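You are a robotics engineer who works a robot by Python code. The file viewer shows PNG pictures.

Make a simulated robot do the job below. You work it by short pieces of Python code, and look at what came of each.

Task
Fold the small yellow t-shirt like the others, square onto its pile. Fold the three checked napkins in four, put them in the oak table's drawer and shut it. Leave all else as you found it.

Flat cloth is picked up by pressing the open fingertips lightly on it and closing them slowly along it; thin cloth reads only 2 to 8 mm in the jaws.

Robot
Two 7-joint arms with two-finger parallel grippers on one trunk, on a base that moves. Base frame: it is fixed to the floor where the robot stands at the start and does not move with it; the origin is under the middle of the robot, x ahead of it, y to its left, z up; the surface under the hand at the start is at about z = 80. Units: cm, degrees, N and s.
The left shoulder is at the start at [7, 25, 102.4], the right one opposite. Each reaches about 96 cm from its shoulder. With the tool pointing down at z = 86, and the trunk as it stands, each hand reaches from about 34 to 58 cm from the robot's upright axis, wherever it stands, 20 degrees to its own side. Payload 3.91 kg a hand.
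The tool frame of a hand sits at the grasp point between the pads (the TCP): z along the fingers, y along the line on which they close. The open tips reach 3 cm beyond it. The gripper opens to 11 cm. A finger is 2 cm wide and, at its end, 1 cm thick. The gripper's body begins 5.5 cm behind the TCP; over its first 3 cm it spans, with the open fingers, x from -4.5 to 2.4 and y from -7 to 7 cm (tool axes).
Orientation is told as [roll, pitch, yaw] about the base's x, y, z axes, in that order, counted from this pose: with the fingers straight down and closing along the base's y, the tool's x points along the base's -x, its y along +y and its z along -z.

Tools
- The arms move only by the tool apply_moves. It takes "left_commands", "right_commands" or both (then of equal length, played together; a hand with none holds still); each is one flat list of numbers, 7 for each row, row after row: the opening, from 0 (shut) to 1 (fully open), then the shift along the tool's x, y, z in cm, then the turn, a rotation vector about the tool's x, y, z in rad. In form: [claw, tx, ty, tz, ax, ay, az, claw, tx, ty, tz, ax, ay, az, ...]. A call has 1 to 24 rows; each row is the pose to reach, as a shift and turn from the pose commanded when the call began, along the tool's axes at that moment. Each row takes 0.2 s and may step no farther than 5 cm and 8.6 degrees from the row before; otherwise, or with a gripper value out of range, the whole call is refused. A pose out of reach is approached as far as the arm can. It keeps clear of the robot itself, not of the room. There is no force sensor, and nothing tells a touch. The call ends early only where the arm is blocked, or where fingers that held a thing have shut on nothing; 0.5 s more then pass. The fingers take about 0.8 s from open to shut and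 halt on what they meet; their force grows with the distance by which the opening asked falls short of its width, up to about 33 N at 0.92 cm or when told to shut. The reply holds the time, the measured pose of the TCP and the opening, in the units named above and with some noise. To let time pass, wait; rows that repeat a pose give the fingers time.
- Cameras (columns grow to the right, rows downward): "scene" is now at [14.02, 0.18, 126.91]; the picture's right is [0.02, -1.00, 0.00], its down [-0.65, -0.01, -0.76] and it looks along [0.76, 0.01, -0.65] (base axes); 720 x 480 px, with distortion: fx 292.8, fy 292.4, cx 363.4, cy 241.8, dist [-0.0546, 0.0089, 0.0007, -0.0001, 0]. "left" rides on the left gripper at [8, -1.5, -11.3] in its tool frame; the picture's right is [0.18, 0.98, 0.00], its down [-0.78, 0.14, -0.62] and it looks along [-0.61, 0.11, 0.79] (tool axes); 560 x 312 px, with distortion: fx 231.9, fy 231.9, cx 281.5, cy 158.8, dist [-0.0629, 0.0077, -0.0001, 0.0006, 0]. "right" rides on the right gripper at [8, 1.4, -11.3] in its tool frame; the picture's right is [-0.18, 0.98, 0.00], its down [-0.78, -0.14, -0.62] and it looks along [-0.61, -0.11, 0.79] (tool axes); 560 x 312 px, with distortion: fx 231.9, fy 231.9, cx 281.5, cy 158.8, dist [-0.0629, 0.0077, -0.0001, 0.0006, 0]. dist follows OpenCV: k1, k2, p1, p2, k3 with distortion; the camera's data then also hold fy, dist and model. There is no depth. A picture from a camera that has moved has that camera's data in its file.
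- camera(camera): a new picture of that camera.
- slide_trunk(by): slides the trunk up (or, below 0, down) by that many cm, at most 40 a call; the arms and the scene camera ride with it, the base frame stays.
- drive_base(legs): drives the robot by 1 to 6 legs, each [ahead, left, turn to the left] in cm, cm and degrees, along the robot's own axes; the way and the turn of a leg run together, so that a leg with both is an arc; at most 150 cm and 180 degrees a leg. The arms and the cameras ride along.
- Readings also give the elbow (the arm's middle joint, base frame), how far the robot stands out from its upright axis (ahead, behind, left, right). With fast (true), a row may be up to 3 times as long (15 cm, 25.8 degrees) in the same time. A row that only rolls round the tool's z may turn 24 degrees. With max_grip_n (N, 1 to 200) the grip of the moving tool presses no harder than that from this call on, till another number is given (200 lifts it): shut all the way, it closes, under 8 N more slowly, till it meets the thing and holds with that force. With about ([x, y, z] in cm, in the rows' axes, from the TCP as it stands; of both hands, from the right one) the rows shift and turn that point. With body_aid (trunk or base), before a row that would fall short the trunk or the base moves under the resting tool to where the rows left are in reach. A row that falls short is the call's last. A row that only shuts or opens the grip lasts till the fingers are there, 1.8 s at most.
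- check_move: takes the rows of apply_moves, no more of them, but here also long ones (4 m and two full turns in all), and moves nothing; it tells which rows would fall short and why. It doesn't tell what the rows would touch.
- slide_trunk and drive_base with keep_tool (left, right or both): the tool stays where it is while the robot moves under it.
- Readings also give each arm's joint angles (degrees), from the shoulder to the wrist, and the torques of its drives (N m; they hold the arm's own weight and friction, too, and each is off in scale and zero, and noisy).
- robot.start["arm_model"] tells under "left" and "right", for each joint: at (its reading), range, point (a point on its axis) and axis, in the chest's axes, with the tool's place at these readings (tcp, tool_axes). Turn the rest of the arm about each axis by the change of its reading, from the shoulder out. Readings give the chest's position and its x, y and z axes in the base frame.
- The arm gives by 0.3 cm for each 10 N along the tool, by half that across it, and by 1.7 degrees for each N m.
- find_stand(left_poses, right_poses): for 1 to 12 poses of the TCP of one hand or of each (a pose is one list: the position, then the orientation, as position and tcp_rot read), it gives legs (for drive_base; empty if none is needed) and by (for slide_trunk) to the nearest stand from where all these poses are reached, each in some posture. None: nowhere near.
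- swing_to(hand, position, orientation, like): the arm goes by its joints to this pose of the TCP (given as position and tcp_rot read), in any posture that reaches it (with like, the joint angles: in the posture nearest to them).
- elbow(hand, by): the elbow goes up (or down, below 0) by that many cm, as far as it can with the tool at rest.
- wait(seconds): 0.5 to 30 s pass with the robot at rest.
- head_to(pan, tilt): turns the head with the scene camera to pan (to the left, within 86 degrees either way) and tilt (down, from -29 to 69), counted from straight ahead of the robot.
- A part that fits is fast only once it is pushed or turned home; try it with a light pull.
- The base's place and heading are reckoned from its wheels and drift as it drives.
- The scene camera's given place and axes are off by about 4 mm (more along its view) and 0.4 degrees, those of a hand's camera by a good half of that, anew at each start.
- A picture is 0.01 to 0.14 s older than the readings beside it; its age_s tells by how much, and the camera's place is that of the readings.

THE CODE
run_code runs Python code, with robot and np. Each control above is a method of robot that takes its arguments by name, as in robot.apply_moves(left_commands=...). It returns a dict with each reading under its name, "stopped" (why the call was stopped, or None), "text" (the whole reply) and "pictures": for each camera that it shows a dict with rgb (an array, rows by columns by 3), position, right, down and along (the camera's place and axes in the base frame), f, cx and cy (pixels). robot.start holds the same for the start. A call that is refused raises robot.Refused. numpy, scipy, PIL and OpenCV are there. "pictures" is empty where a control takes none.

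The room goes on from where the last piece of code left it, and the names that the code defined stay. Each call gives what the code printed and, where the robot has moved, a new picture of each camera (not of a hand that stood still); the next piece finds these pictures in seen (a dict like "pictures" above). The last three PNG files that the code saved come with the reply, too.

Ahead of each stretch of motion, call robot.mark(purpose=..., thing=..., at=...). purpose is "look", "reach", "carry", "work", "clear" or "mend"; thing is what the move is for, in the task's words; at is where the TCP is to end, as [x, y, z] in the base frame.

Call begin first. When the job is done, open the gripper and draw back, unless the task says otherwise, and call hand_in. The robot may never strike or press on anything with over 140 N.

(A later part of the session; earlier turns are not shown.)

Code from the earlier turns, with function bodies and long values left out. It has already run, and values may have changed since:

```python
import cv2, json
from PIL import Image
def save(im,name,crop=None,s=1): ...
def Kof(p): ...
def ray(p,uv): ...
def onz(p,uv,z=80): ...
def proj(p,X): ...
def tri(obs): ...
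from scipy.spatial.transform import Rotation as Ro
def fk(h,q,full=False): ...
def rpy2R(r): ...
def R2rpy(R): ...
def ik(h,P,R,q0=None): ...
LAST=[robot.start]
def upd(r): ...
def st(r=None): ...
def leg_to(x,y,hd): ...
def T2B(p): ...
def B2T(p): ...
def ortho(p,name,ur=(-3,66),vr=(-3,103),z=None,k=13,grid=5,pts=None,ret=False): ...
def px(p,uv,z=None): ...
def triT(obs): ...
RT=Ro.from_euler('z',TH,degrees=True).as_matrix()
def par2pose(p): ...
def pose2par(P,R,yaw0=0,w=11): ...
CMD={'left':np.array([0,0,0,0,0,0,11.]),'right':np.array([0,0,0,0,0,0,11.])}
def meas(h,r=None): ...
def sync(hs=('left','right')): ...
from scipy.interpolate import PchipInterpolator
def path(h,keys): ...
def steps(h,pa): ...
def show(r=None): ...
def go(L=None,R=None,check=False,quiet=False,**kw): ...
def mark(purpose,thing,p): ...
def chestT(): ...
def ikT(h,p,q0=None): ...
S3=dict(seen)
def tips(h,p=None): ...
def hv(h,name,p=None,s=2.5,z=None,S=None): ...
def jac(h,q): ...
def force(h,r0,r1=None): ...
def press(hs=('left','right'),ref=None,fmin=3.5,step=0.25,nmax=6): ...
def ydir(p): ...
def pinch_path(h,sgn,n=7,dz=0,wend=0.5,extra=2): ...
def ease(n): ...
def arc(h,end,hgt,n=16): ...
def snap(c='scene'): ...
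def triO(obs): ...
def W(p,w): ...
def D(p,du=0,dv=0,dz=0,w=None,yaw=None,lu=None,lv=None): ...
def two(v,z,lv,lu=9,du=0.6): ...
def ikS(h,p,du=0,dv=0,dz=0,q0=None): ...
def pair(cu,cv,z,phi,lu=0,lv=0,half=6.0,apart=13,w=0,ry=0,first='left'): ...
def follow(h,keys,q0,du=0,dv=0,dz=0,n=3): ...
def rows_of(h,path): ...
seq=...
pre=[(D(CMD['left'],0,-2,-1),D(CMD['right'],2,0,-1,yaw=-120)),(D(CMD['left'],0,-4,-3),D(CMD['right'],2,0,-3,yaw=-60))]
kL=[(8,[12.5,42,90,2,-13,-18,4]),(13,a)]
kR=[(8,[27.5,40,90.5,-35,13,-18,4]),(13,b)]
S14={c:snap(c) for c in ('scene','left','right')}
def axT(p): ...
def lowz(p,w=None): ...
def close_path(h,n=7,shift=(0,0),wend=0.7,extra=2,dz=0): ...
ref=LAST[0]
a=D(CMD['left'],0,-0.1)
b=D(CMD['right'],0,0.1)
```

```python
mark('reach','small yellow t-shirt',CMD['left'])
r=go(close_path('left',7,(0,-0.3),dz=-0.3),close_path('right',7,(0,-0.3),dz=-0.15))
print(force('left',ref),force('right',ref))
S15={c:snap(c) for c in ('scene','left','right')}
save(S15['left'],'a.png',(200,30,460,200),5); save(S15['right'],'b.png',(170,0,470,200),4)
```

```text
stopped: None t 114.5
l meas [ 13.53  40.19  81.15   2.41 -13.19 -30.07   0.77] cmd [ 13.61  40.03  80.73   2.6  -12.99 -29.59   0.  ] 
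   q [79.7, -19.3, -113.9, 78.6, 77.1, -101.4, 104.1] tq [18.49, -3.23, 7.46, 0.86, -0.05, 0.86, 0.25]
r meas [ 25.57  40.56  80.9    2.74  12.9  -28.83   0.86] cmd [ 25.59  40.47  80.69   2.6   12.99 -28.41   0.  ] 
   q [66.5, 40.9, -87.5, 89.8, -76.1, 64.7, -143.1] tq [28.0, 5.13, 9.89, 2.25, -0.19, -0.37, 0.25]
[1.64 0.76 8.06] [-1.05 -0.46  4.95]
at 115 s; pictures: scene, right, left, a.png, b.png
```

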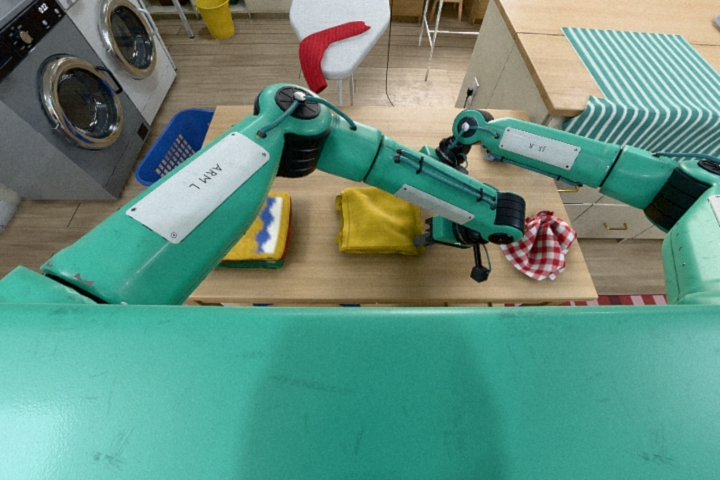

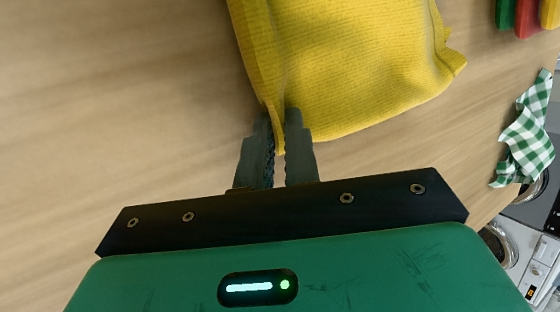

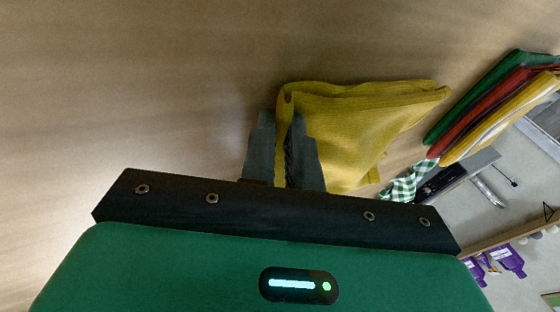

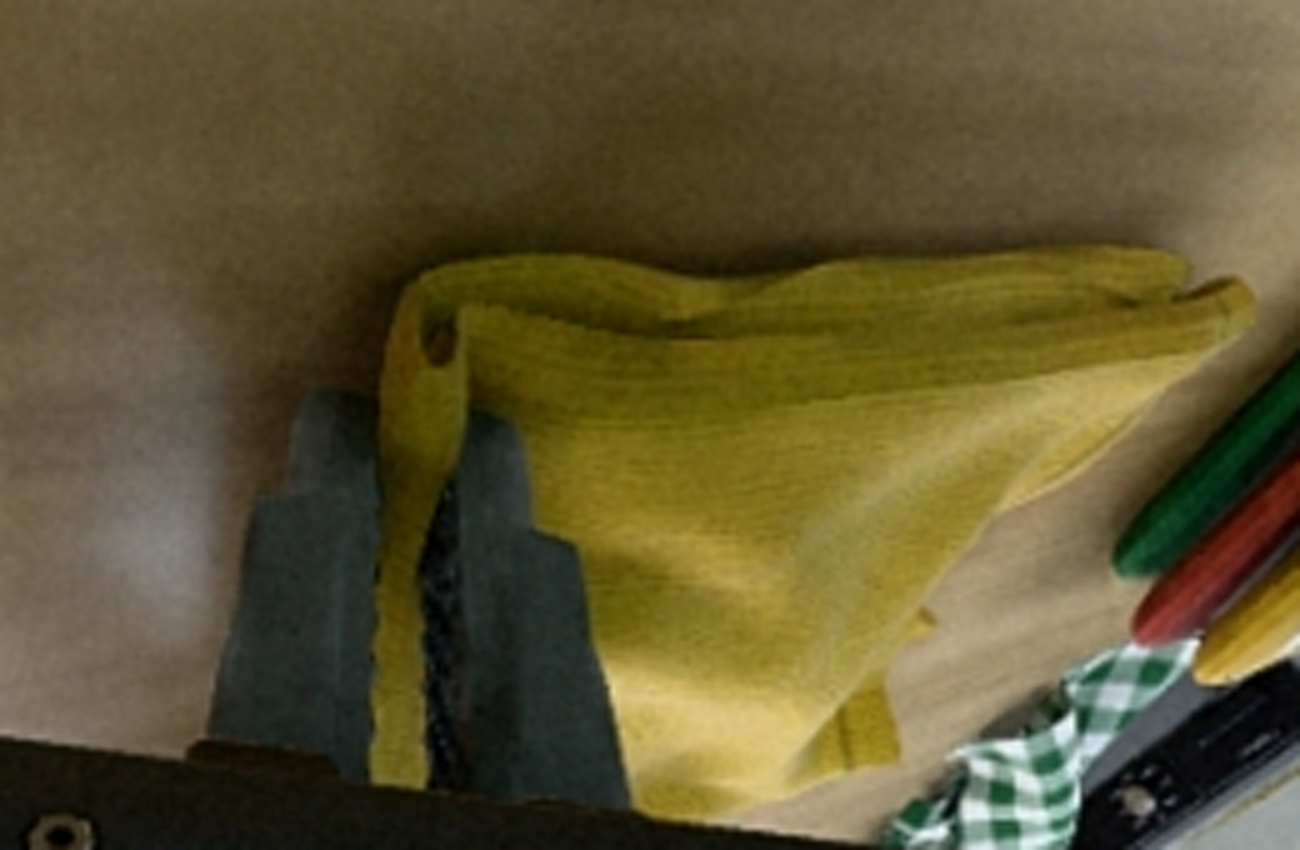

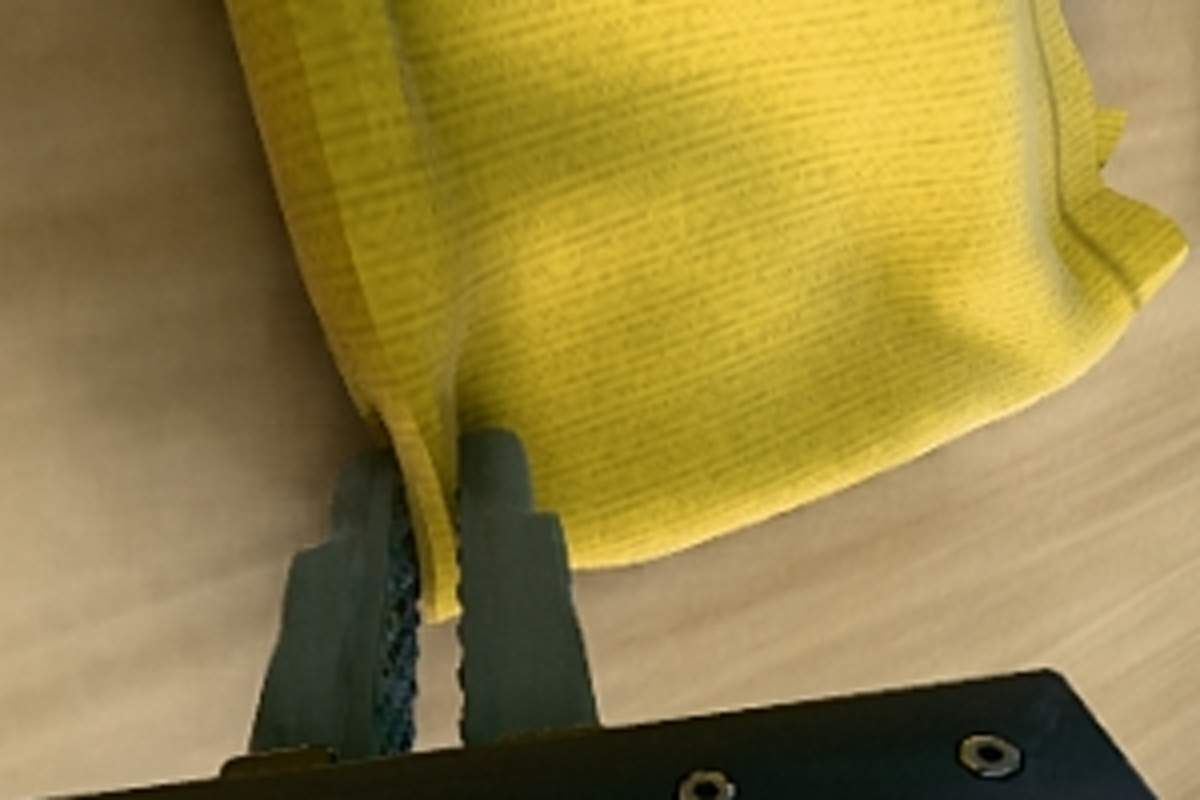

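```python
def spline(y0,keys):
    t=[0]+[k[0] for k in keys]; Y=[np.array(y0,float)]+[np.array(k[1],float) for k in keys]
    return PchipInterpolator([-1]+t+[t[-1]+1],np.array([Y[0]]+Y+[Y[-1]]))(np.arange(1,t[-1]+1))
def pairs(y0,keys,**kw):
    Y=spline(y0,keys); P=[pair(*y,**kw) for y in Y]; return np.array([p[0] for p in P]),np.array([p[1] for p in P])
y0=[19.6,40.25,80.8,2.3,0,-29]
y1=[22,52,105.5,-10,0,0]
A1,B1=pairs(y0,[(5,[19.7,42,89,2.3,0,-20]),(10,[20.5,48,100,2,0,-6]),(14,y1)])
y2=[15.2,83,110.5,-180,0,-19]
A2,B2=pairs(y1,[(5,[24,55,107,-50,0,0]),(9,[25,59,108.5,-95,0,-1]),(13,[22,67,110,-138,0,-8]),(17,[17.5,76.5,110.5,-170,0,-15]),(22,y2)])
go(A1,B1,check=True)
mark('carry','small yellow t-shirt',A2[-1])
r=go(A1,B1)
go(A2,B2,check=True)
s=snap(); save(s,'a.png',(240,80,500,300),5)
```

```text
{'left': array([2.9, 4.7]), 'right': array([2.9, 4.3])} every row is in reach
stopped: None t 118.7
l meas [ 15.98  53.15 105.67  -9.89 -12.96   1.96   0.67] cmd [ 16.09  53.04 105.5  -10.   -12.8    2.26   0.  ] 
   q [97.7, 20.0, -86.7, 119.0, 86.1, -92.9, 88.8] tq [22.57, -1.35, 9.76, -1.29, -0.23, 0.38, 0.09]
r meas [ 27.88  50.97 105.44 -10.01  12.92  -2.18   0.77] cmd [ 27.91  50.96 105.35 -10.    12.8   -2.26   0.  ] 
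   q [96.2, 19.4, -89.3, 84.3, -71.6, 95.5, -104.1] tq [34.92, 0.86, 12.04, 0.05, 0.31, -0.1, 0.31]
{'left': array([ 2.2, 11.8]), 'right': array([ 3.9, 11.8])} every row is in reach
at 119 s; pictures: scene, right, left, a.png
```

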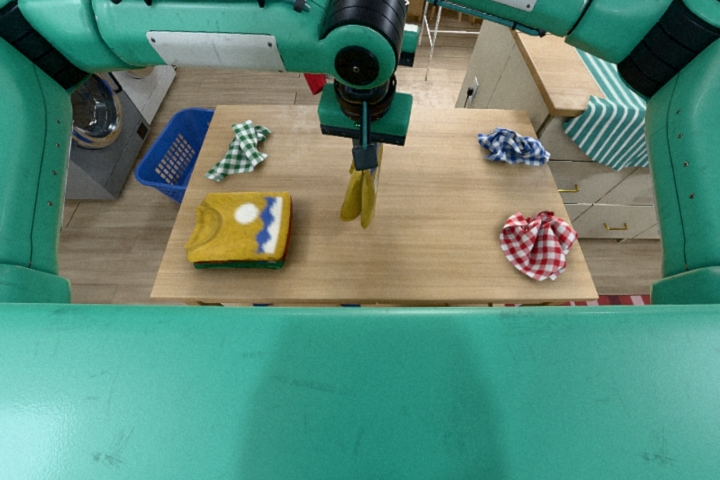

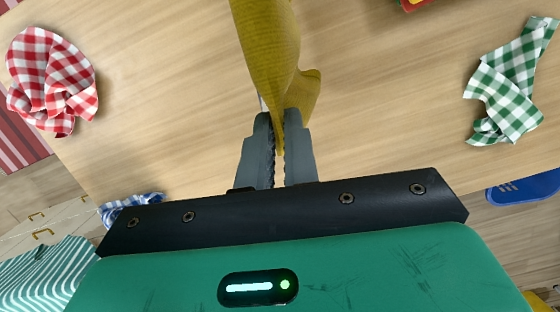

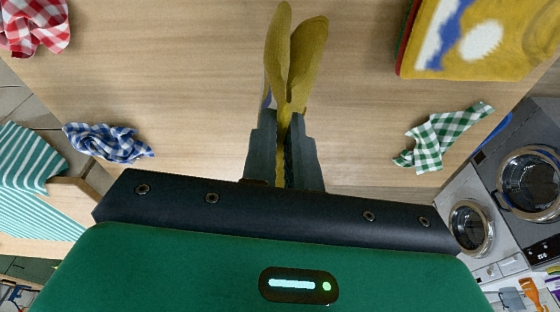

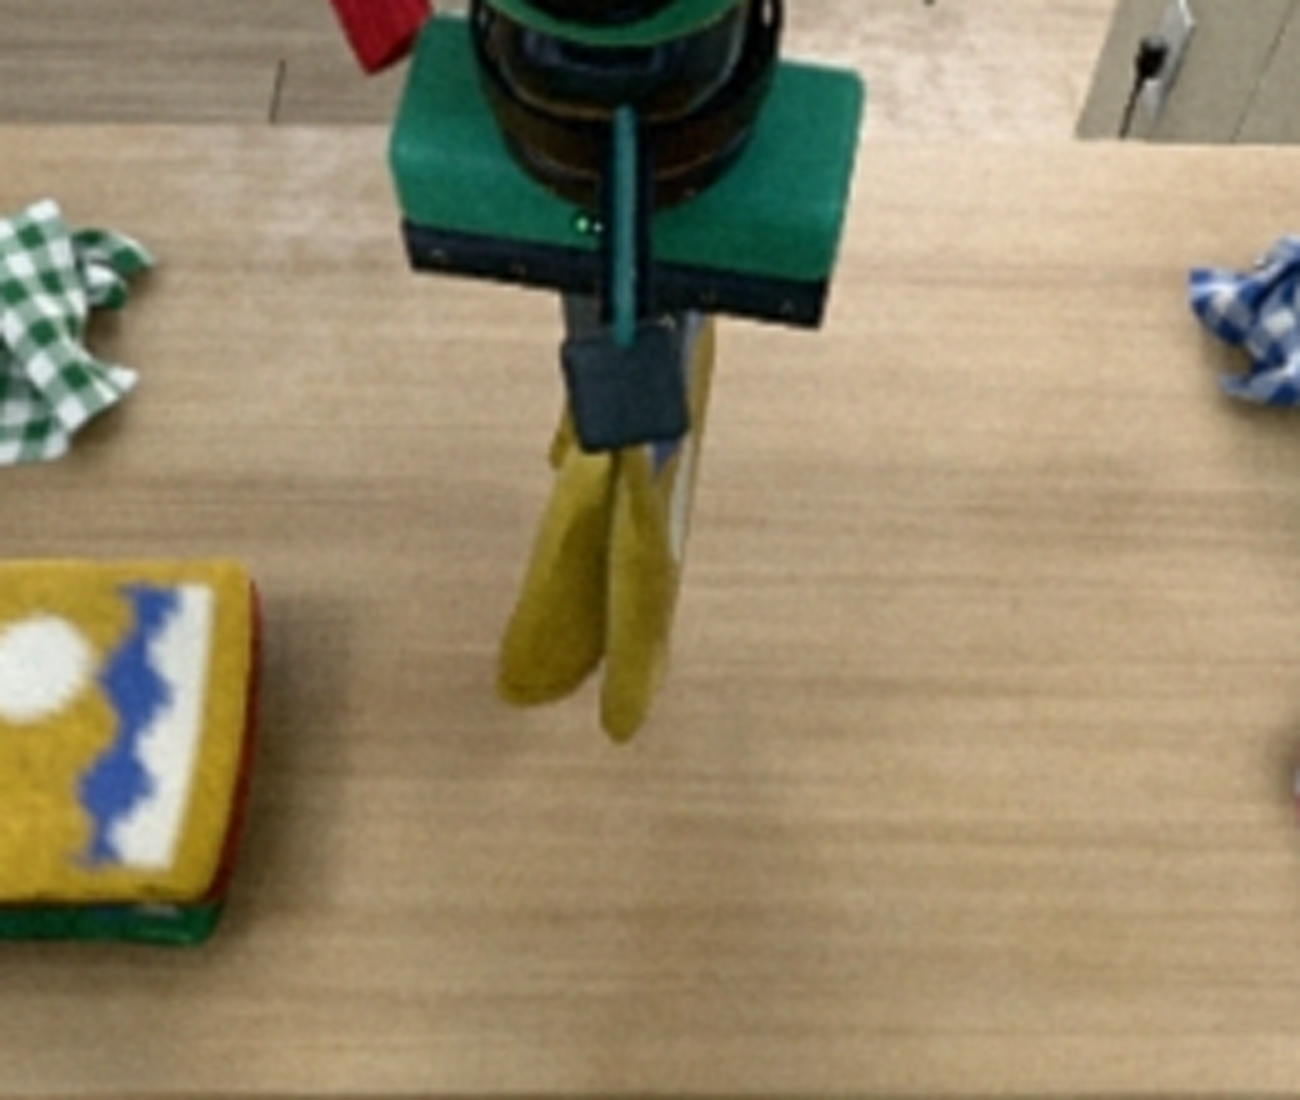

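```python
r=go(A2,B2)
S16={c:snap(c) for c in ('scene','left','right')}
save(S16['scene'],'a.png',(100,60,360,300),5)
```

```text
stopped: None t 126.0
l meas [  21.13   83.09  110.67 -179.97   12.85  -18.98    0.61] cmd [  21.2   83.   110.5 -180.    13.   -19.     0. ] 
   q [120.3, 43.4, -113.3, 105.0, 109.7, -107.2, -124.1] tq [21.72, -4.45, 10.31, -2.59, -0.18, -0.22, -0.08]
r meas [   9.16   83.07  110.32 -179.84  -12.99  -19.01    0.74] cmd [   9.2    83.    110.35 -180.    -13.    -19.      0.  ] 
   q [116.7, -13.1, -94.1, 94.8, -84.3, 63.0, 111.0] tq [25.48, 10.05, 11.53, -2.04, -0.33, -0.35, 0.19]
at 126 s; pictures: scene, right, left, a.png
```

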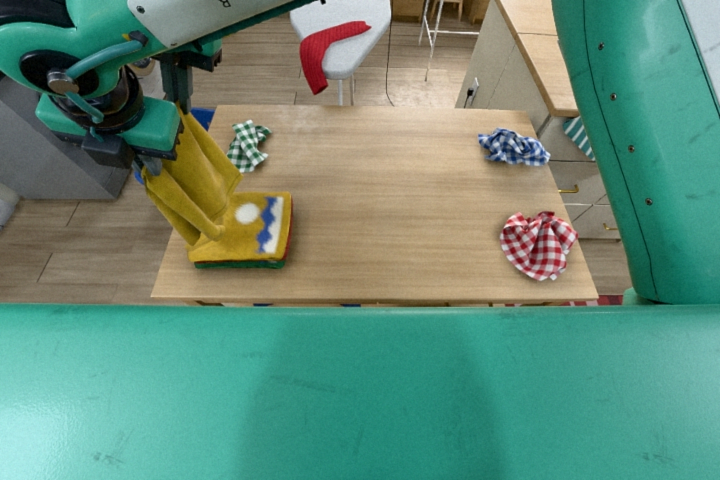

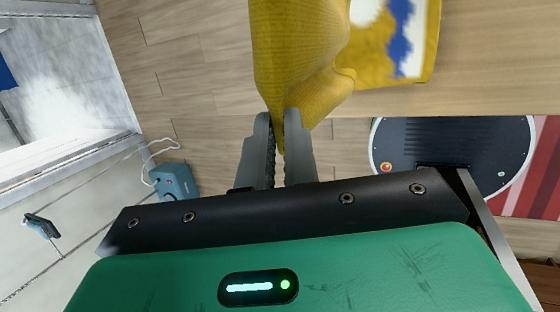

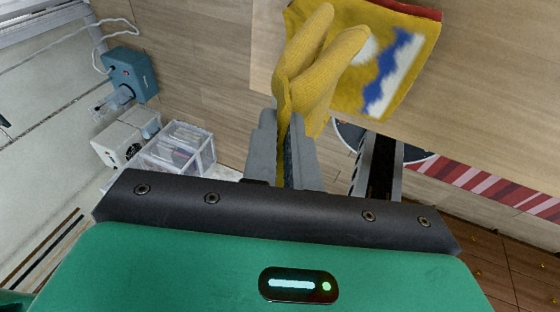

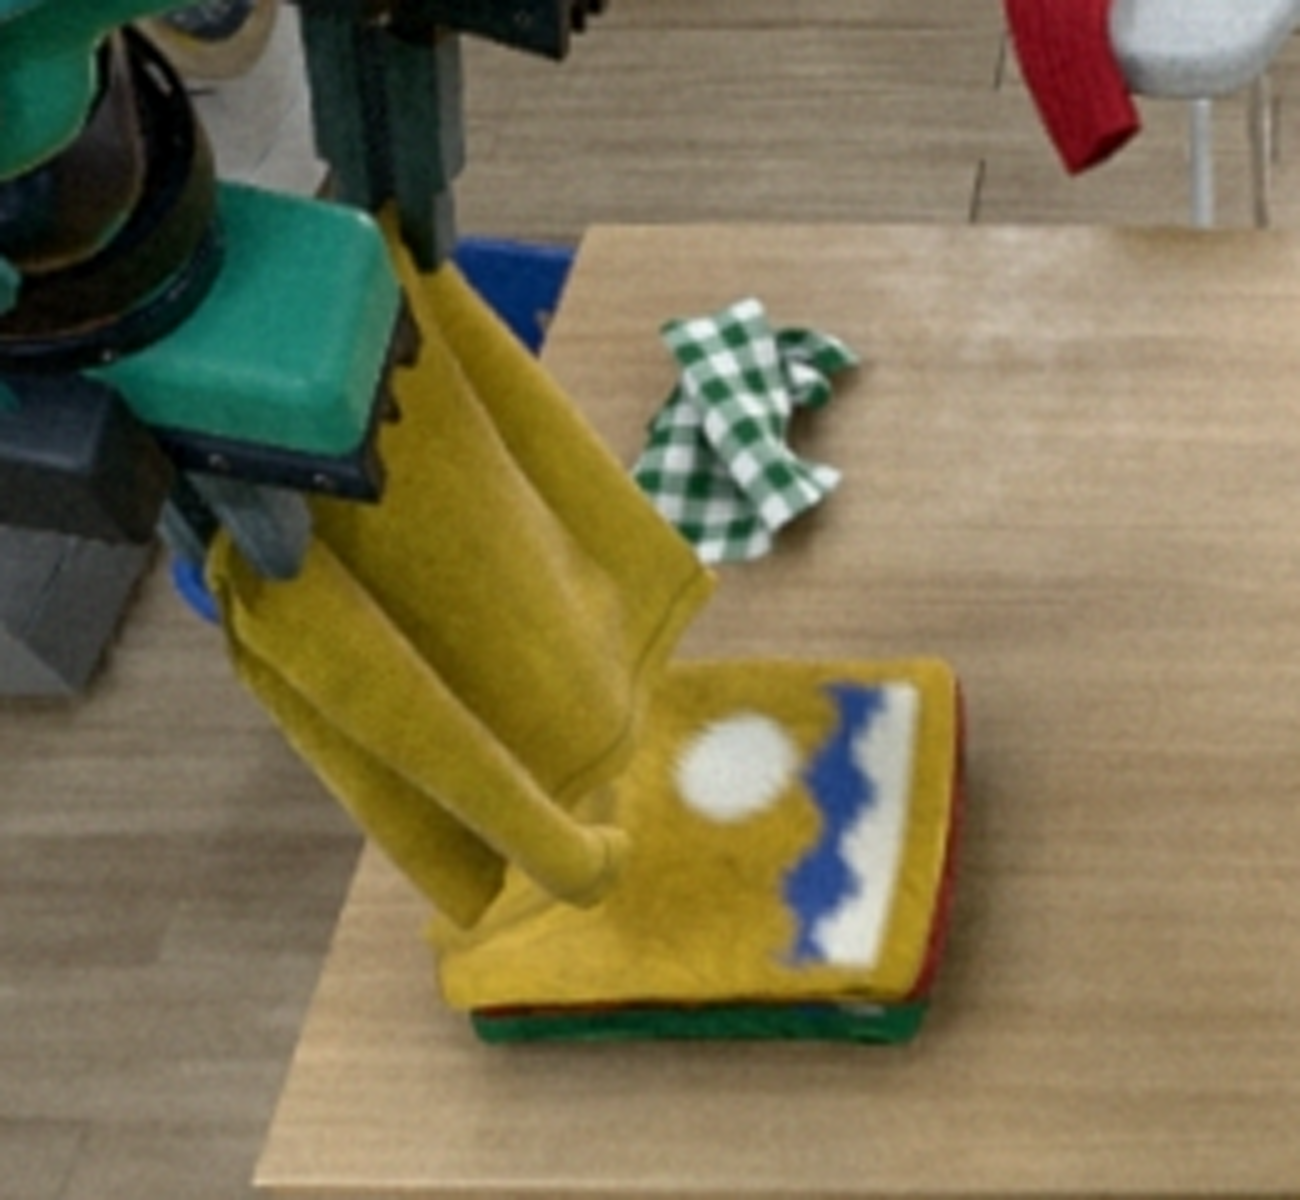

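```python
mark('carry','small yellow t-shirt',D(CMD['left'],0,13))
r=upd(robot.drive_base(legs=[[0,13,0]])); sync(); show(); print(chestT(),B2T(r['robot x, y, heading']))
S17={c:snap(c) for c in ('scene','left','right')}
ortho(S17['scene'],'a.png',ur=(-3,40),vr=(55,105),z=86.8,k=20);ortho(S17['left'],'b.png',ur=(-3,40),vr=(55,105),z=86.8,k=20);ortho(S17['right'],'c.png',ur=(-3,40),vr=(55,105),z=86.8,k=20)
```

```text
stopped: None t 128.5
l meas [  21.21   96.18  110.58 -180.07   12.81  -19.      0.61] cmd [  21.21   96.18  110.58 -180.07   12.81  -19.      0.  ] 
   q [120.2, 45.4, -113.7, 104.7, 108.6, -107.0, -126.2] tq [21.76, -5.08, 10.03, -3.1, -0.12, -0.09, 0.02]
r meas [   9.29   96.2   110.23 -179.94  -13.02  -18.99    0.74] cmd [   9.29   96.2   110.23 -179.94  -13.02  -18.99    0.  ] 
   q [116.3, -15.6, -94.2, 91.3, -83.6, 63.7, 109.5] tq [24.89, 10.69, 10.14, -2.11, -0.36, -0.44, 0.19]
[-30.08  65.53 120.41] [-30.53  64.41 -23.1 ]
at 129 s; pictures: scene, right, left, a.png, b.png, c.png
```

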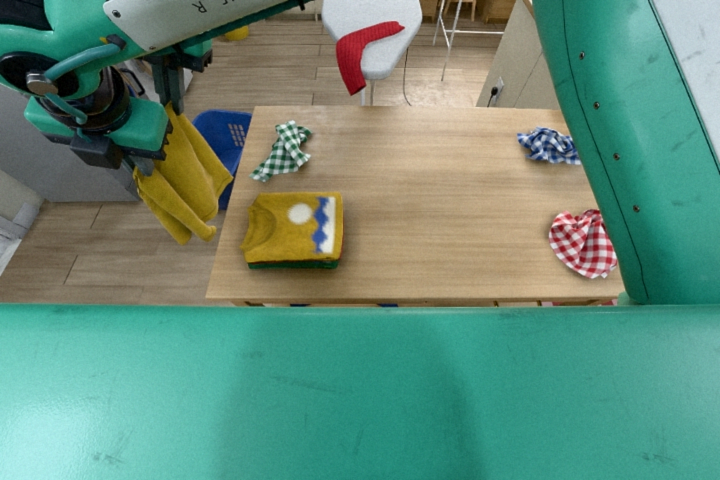

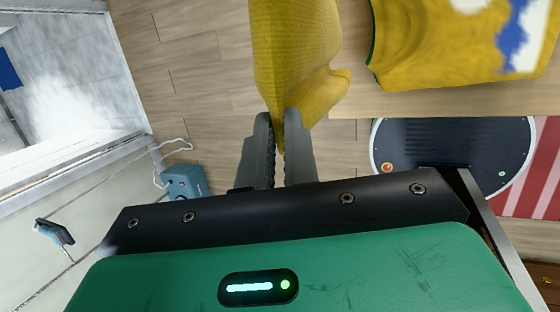

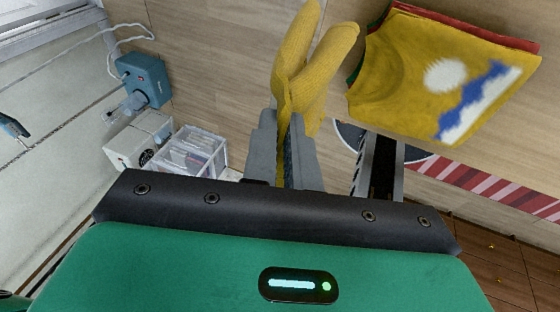

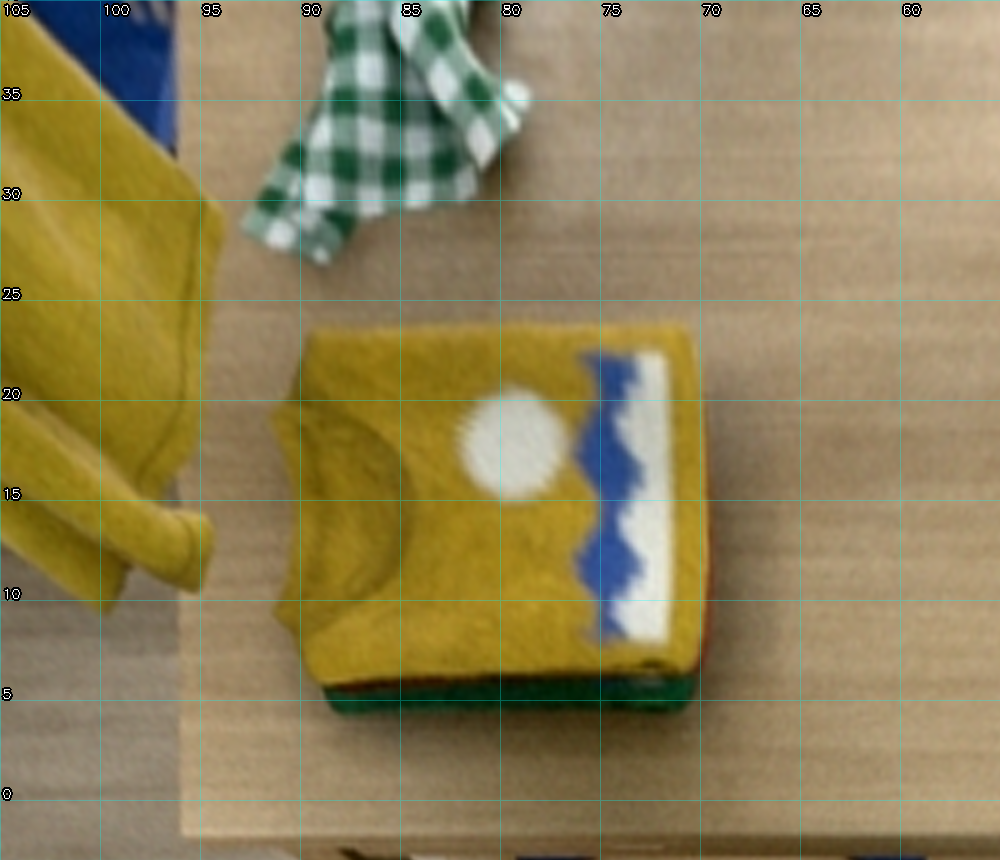

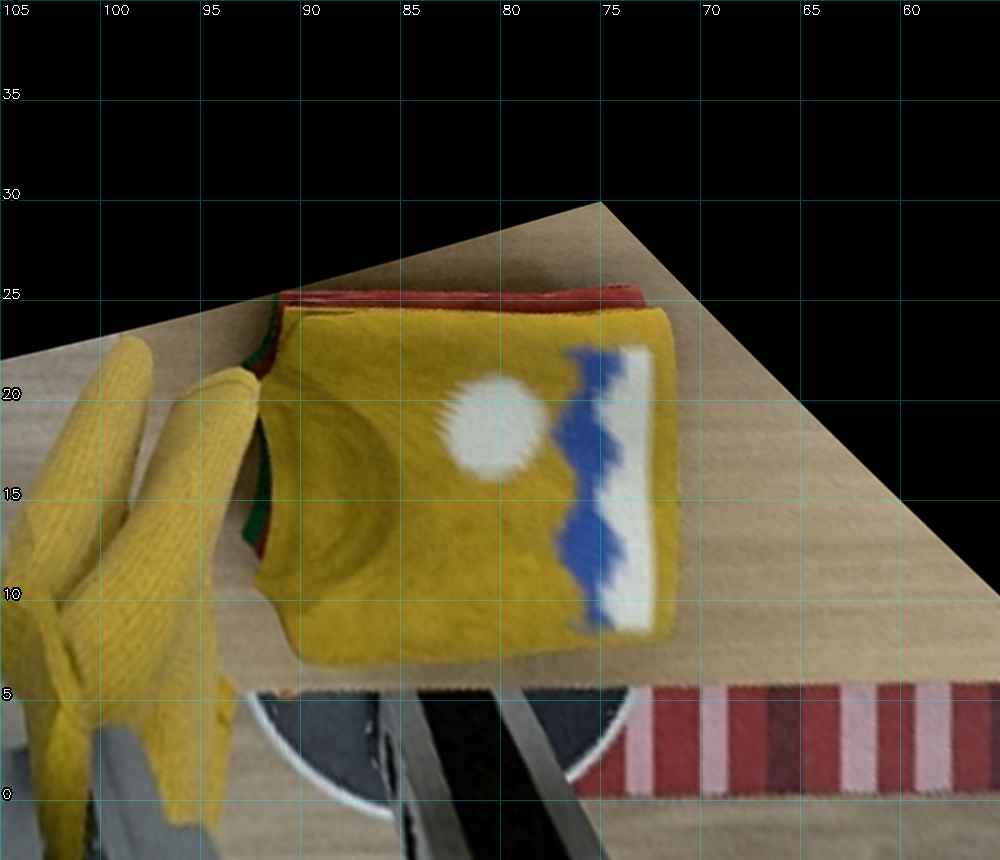

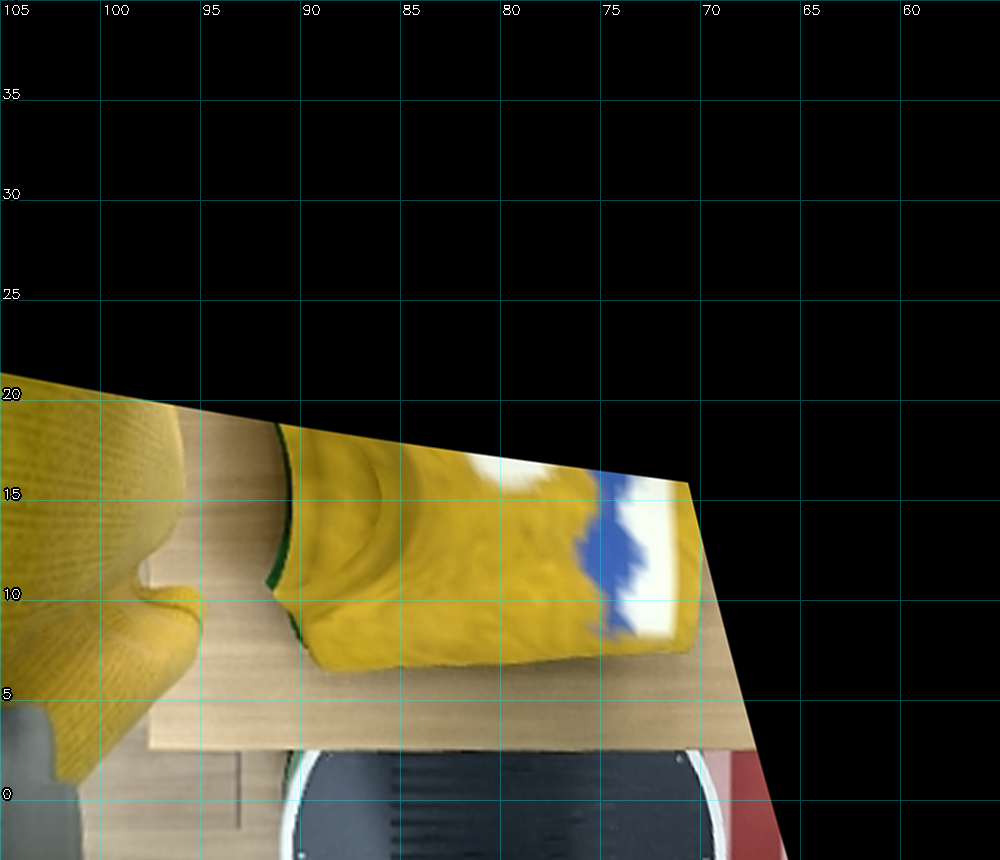

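```python
y0=[15.25,96.19,110.5,-180,0,-19]
A3,B3=pairs(y0,[(6,[15.1,97.5,102.5,-179,0,-24]),(10,[15.1,92,101.8,-179,0,-28]),(14,[15.1,85,100,-179,0,-34]),(18,[15.1,78.5,95.5,-179,0,-41]),(23,[15.1,73.5,90.5,-179,0,-48])])
go(A3,B3,check=True)
mark('carry','small yellow t-shirt',A3[-1])
r=go(A3,B3)
S18={c:snap(c) for c in ('scene','left','right')}
ortho(S18['scene'],'a.png',ur=(-3,40),vr=(55,105),z=89,k=20)
```

```text
{'left': array([2.2, 1.9]), 'right': array([2.2, 1.9])} every row is in reach
stopped: None t 137.3
l meas [  21.04   73.64   90.55 -179.09   13.18  -47.64    0.61] cmd [  21.1    73.6    90.5  -179.     13.    -47.77    0.  ] 
   q [96.1, -0.1, -122.3, 82.6, 104.1, -108.7, -101.5] tq [27.93, -0.52, 8.43, -1.86, -0.06, -0.55, 0.06]
r meas [   9.06   73.39   90.51 -179.27  -12.95  -48.08    0.74] cmd [   9.1    73.4    90.35 -179.    -13.    -48.23    0.  ] 
   q [81.0, 29.4, -110.6, 130.1, -151.9, 37.2, 127.4] tq [26.8, 0.74, 9.91, 3.43, -0.5, -0.57, 0.13]
at 137 s; pictures: scene, right, left, a.png
```

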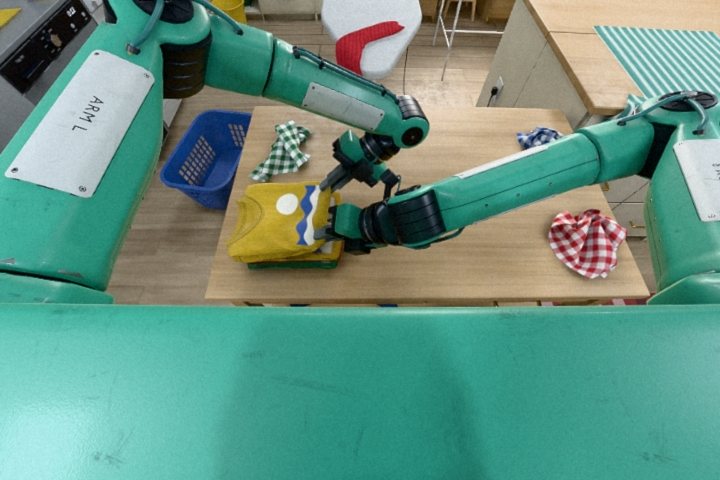

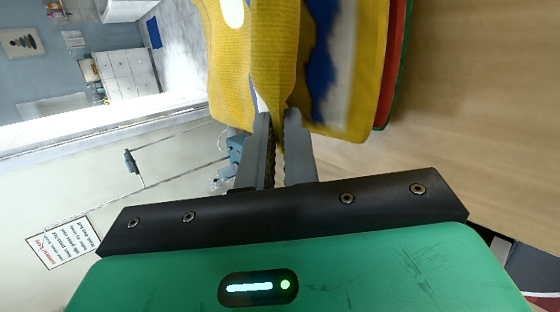

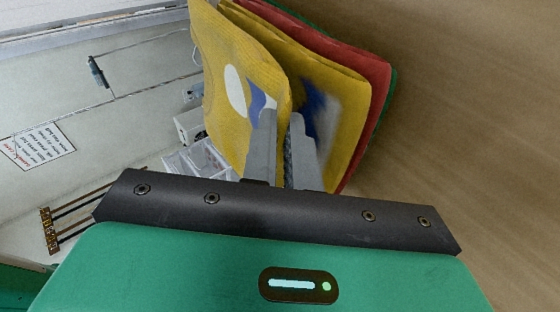

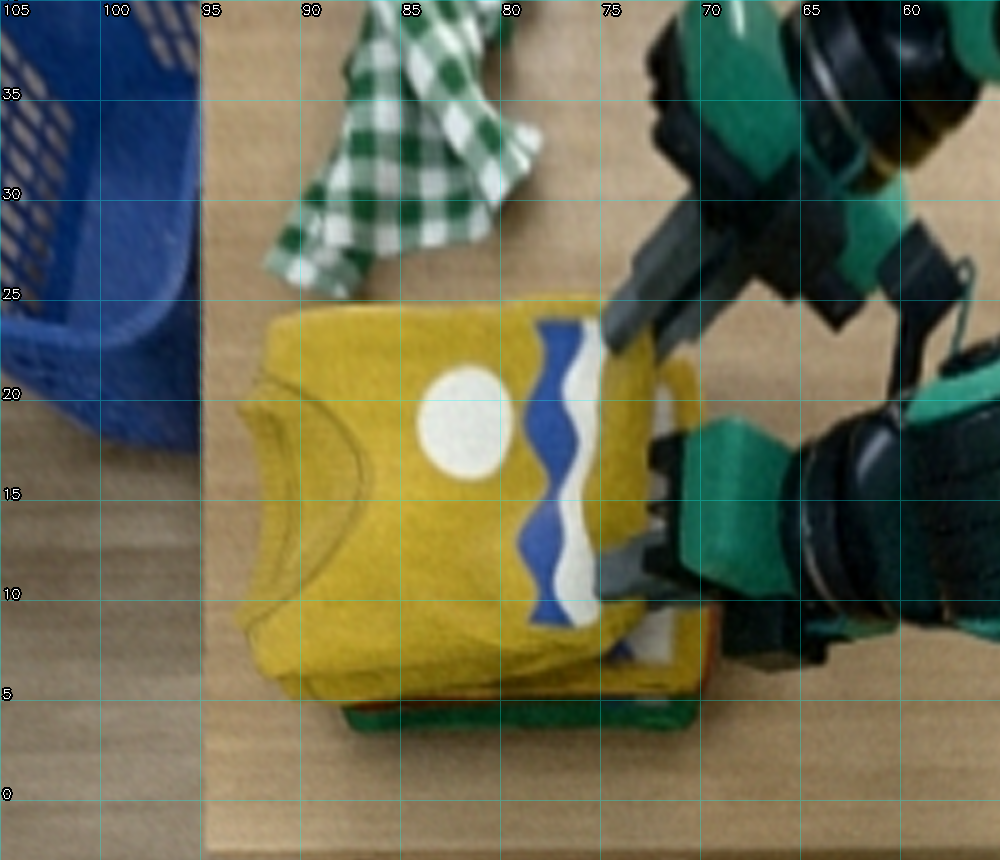

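```python
y0=[15.1,73.5,90.5,-179,0,-48]
A4,B4=pairs(y0,[(5,[15.1,71.7,88.4,-179,0,-50])])
mark('carry','small yellow t-shirt',A4[-1])
go(A4,B4,check=True)
ref=LAST[0]
r=go(A4,B4,quiet=True); print(force('left',ref),force('right',ref),r['stopped'])
S19={c:snap(c) for c in ('scene','left','right')}
ortho(S19['scene'],'a.png',ur=(-3,40),vr=(55,105),z=89,k=20)
```

```text
{'left': array([0.8, 0.6]), 'right': array([0.8, 0.6])} every row is in reach
[ 0.66 -0.97  1.61] [3.33 1.56 0.23] None
at 139 s; pictures: scene, right, left, a.png
```

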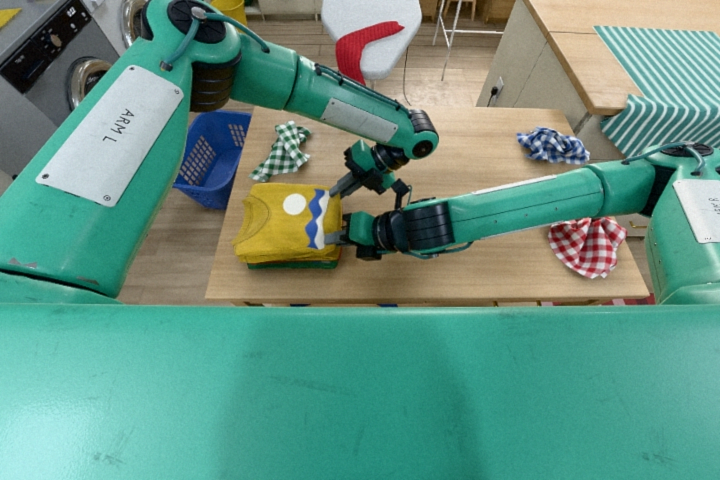

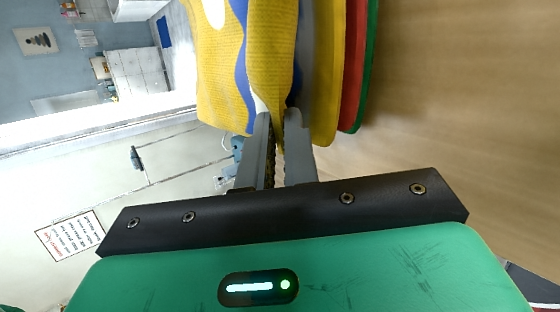

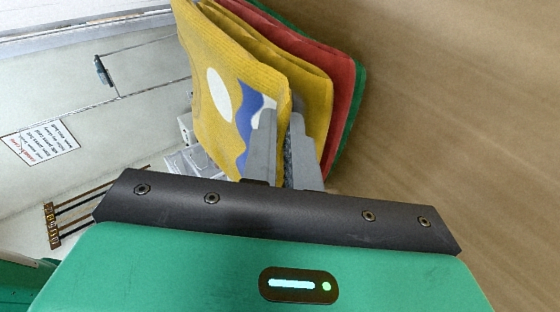

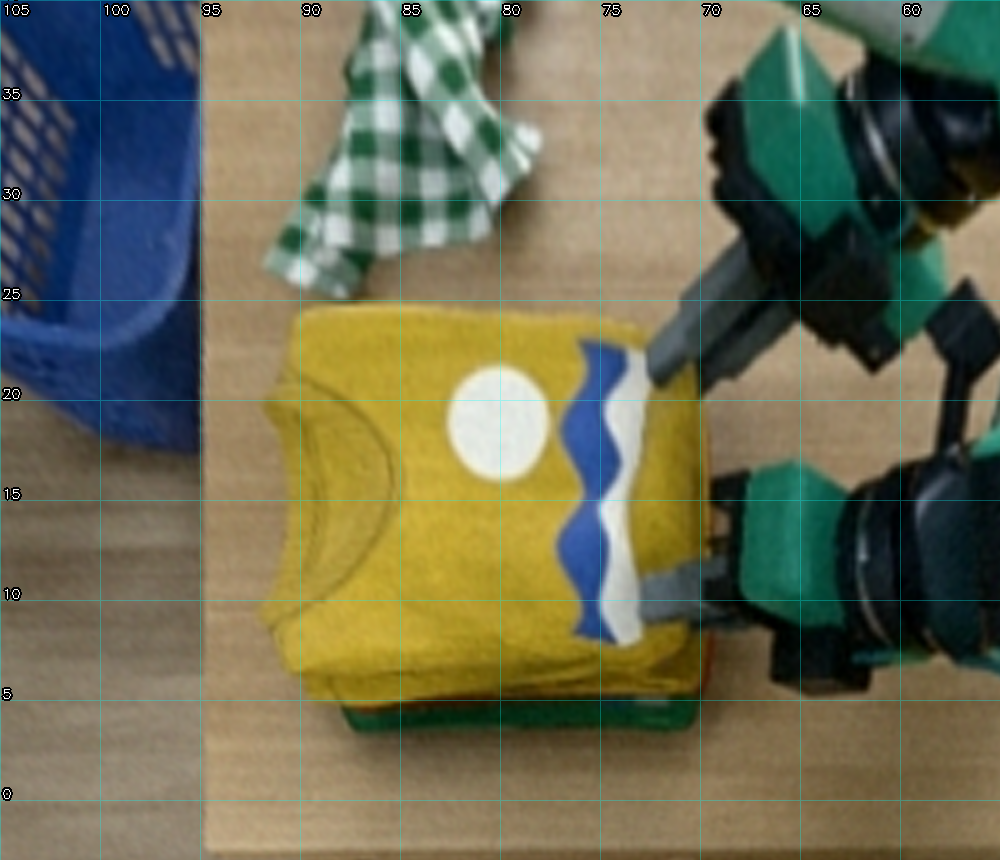

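```python
a,b=CMD['left'].copy(),CMD['right'].copy()
mark('clear','small yellow t-shirt',[44,84,97,-90,0,0,4])
kL=[(3,D(a,0,0.6,0.75,w=2.6)),(4,D(a,0,0.6,0.75,w=2.7)),(8,D(a,0.3,-3.5,1.6,w=2.8)),(12,[27,66,95,-165,10,-30,3.2]),(18,[40,77,98,-115,2,-7,4]),(23,[45,85,97,-90,0,0,4])]
kR=[(3,D(b,0,0.6,0.75,w=2.6)),(4,D(b,0,0.6,0.75,w=2.7)),(8,D(b,0,-3.5,1.6,w=2.8)),(12,[9,62,94,-170,-12,-35,3.2]),(18,[17,49,99,-125,-4,-10,4]),(23,[22,42,100,-90,0,0,4])]
go(kL,kR,check=True)
r=go(kL,kR)
S20={c:snap(c) for c in ('scene','left','right')}
ortho(S20['scene'],'a.png',ur=(-3,40),vr=(55,105),z=89,k=20); save(S20['left'],'b.png',None,2.5)
```

```text
{'left': array([ 3.6, 10.6]), 'right': array([ 3., 10.])} every row is in reach
stopped: None t 144.3
l meas [ 44.94  85.04  97.04 -90.02   0.    -0.     3.81] cmd [ 45.  85.  97. -90.   0.   0.   4.] 
   q [99.2, 23.6, -110.8, 61.8, 105.4, -79.3, -54.7] tq [31.87, -2.26, 8.92, -2.04, -0.32, 0.27, 0.07]
r meas [ 21.91  42.02 100.15 -89.92  -0.1   -0.     3.81] cmd [ 22.  42. 100. -90.   0.   0.   4.] 
   q [119.5, 46.1, -124.5, 114.6, -76.2, 70.6, -30.0] tq [27.15, -4.61, 9.81, -0.4, -0.18, -0.2, 0.28]
at 144 s; pictures: scene, right, left, a.png, b.png
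```

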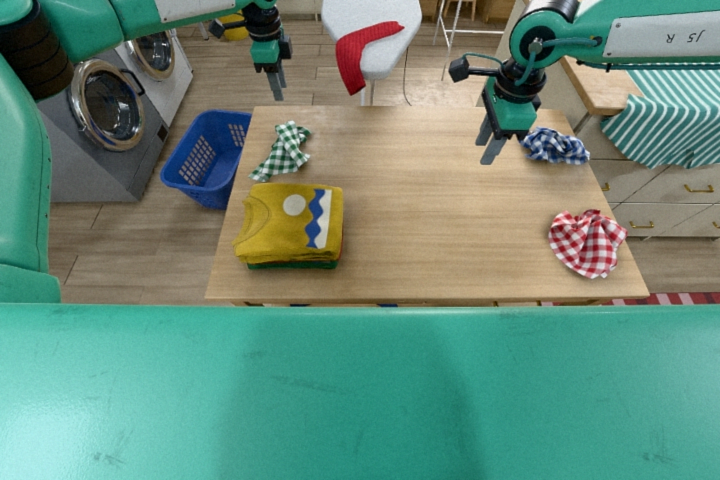

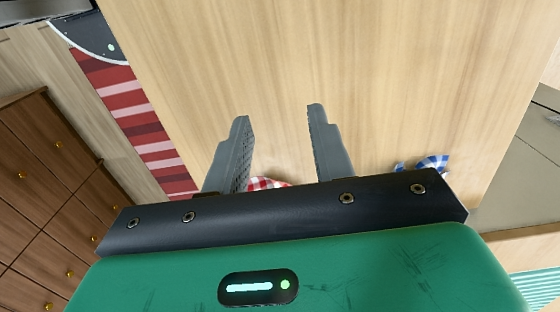

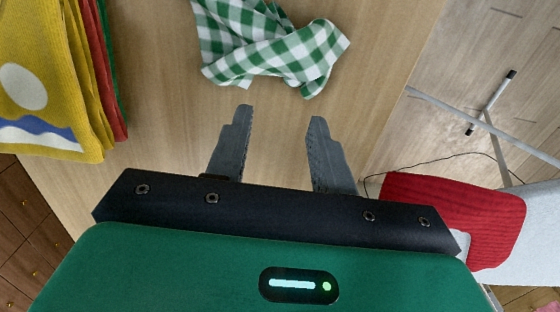

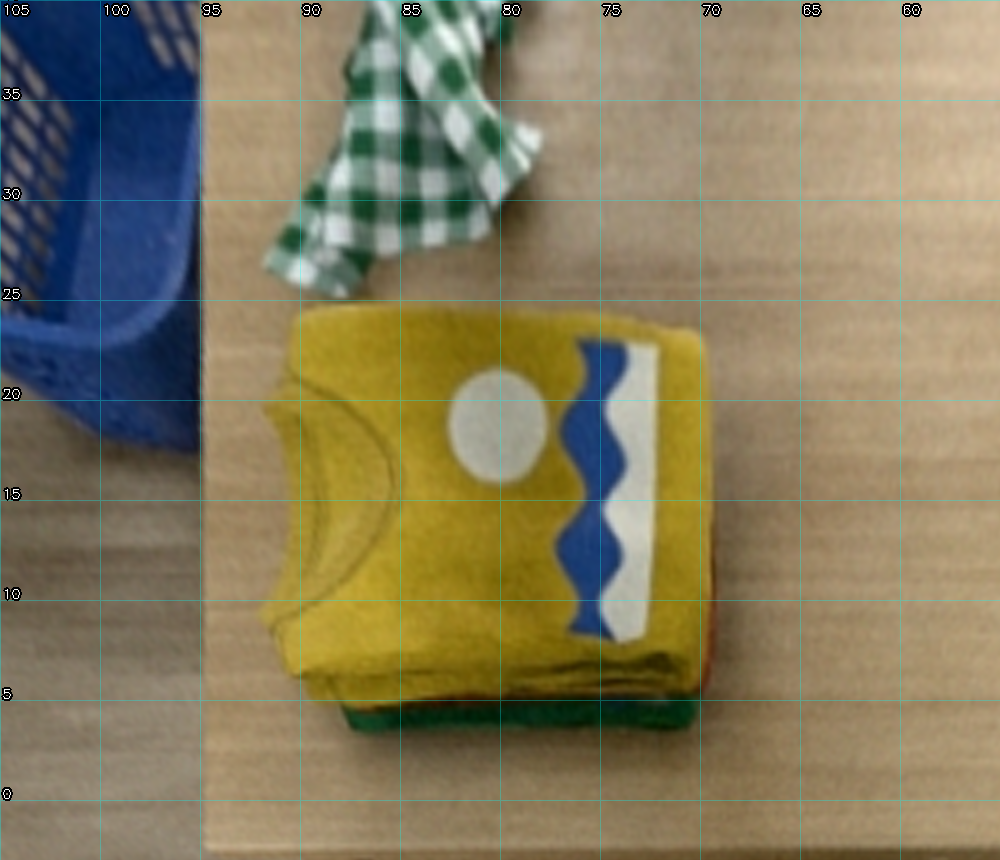

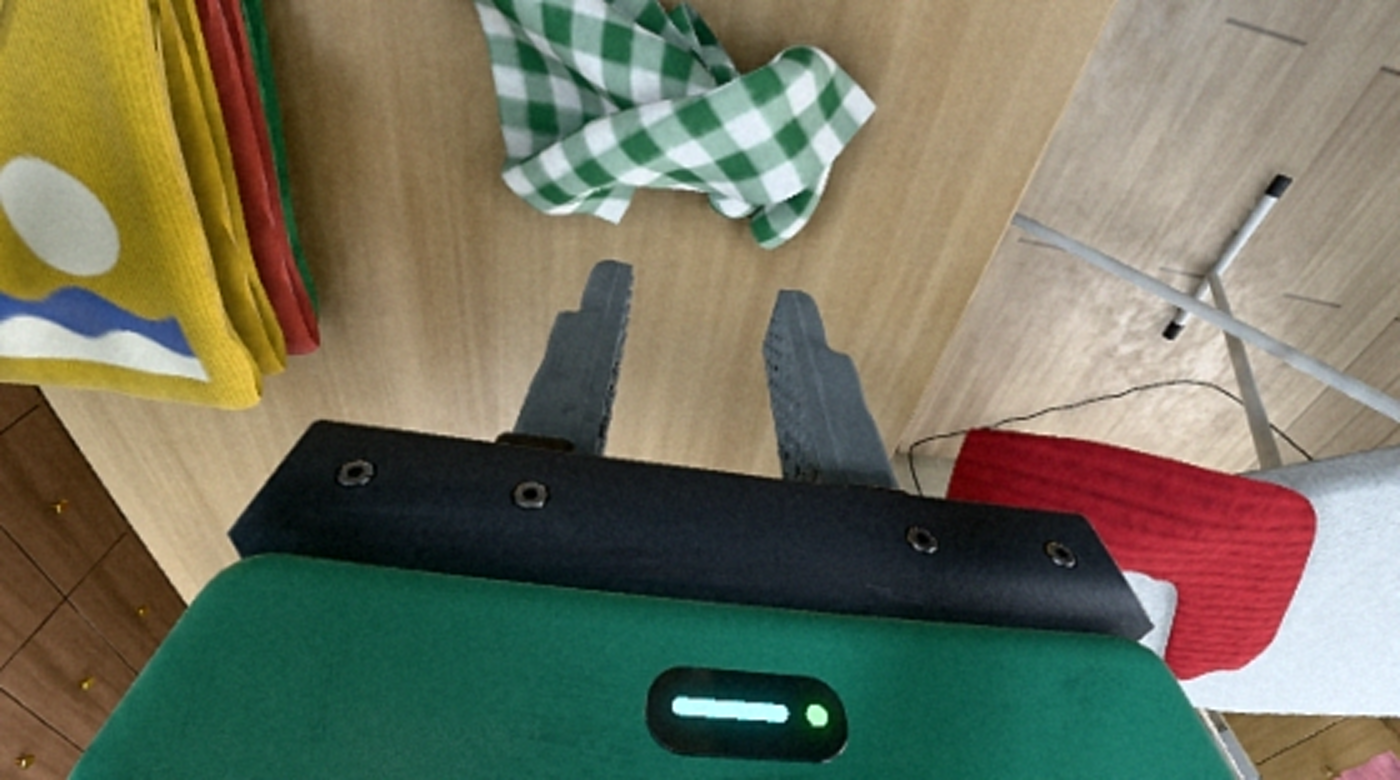

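```python
def snapN(c,n=4):
    ps=[snap(c) for _ in range(n)]; p=dict(ps[-1]); p['rgb']=np.mean([q['rgb'] for q in ps],0).astype(np.uint8); return p
def zoom(p,name,box,s=8,step=10):
    a=cv2.resize(np.ascontiguousarray(p['rgb'][box[1]:box[3],box[0]:box[2]]),None,fx=s,fy=s,interpolation=cv2.INTER_LANCZOS4)
    for x in range(-(-box[0]//step)*step,box[2],step):
        X=int((x-box[0]+.5)*s); cv2.line(a,(X,0),(X,8),(255,255,0),1); cv2.putText(a,str(x),(X-12,22),0,0.42,(0,0,0),3);cv2.putText(a,str(x),(X-12,22),0,0.42,(255,255,0),1)
    for y in range(-(-box[1]//step)*step,box[3],step):
        Y=int((y-box[1]+.5)*s); cv2.line(a,(0,Y),(8,Y),(255,255,0),1); cv2.putText(a,str(y),(10,Y+4),0,0.42,(0,0,0),3);cv2.putText(a,str(y),(10,Y+4),0,0.42,(255,255,0),1)
    Image.fromarray(a).save(name)
zoom(S20['left'],'a.png',(180,0,360,110),7); zoom(S20['scene'],'b.png',(240,110,325,190),11); zoom(S3['left'],'c.png',(310,105,415,195),10)
```

```text
at 144 s; pictures: a.png, b.png, c.png
```

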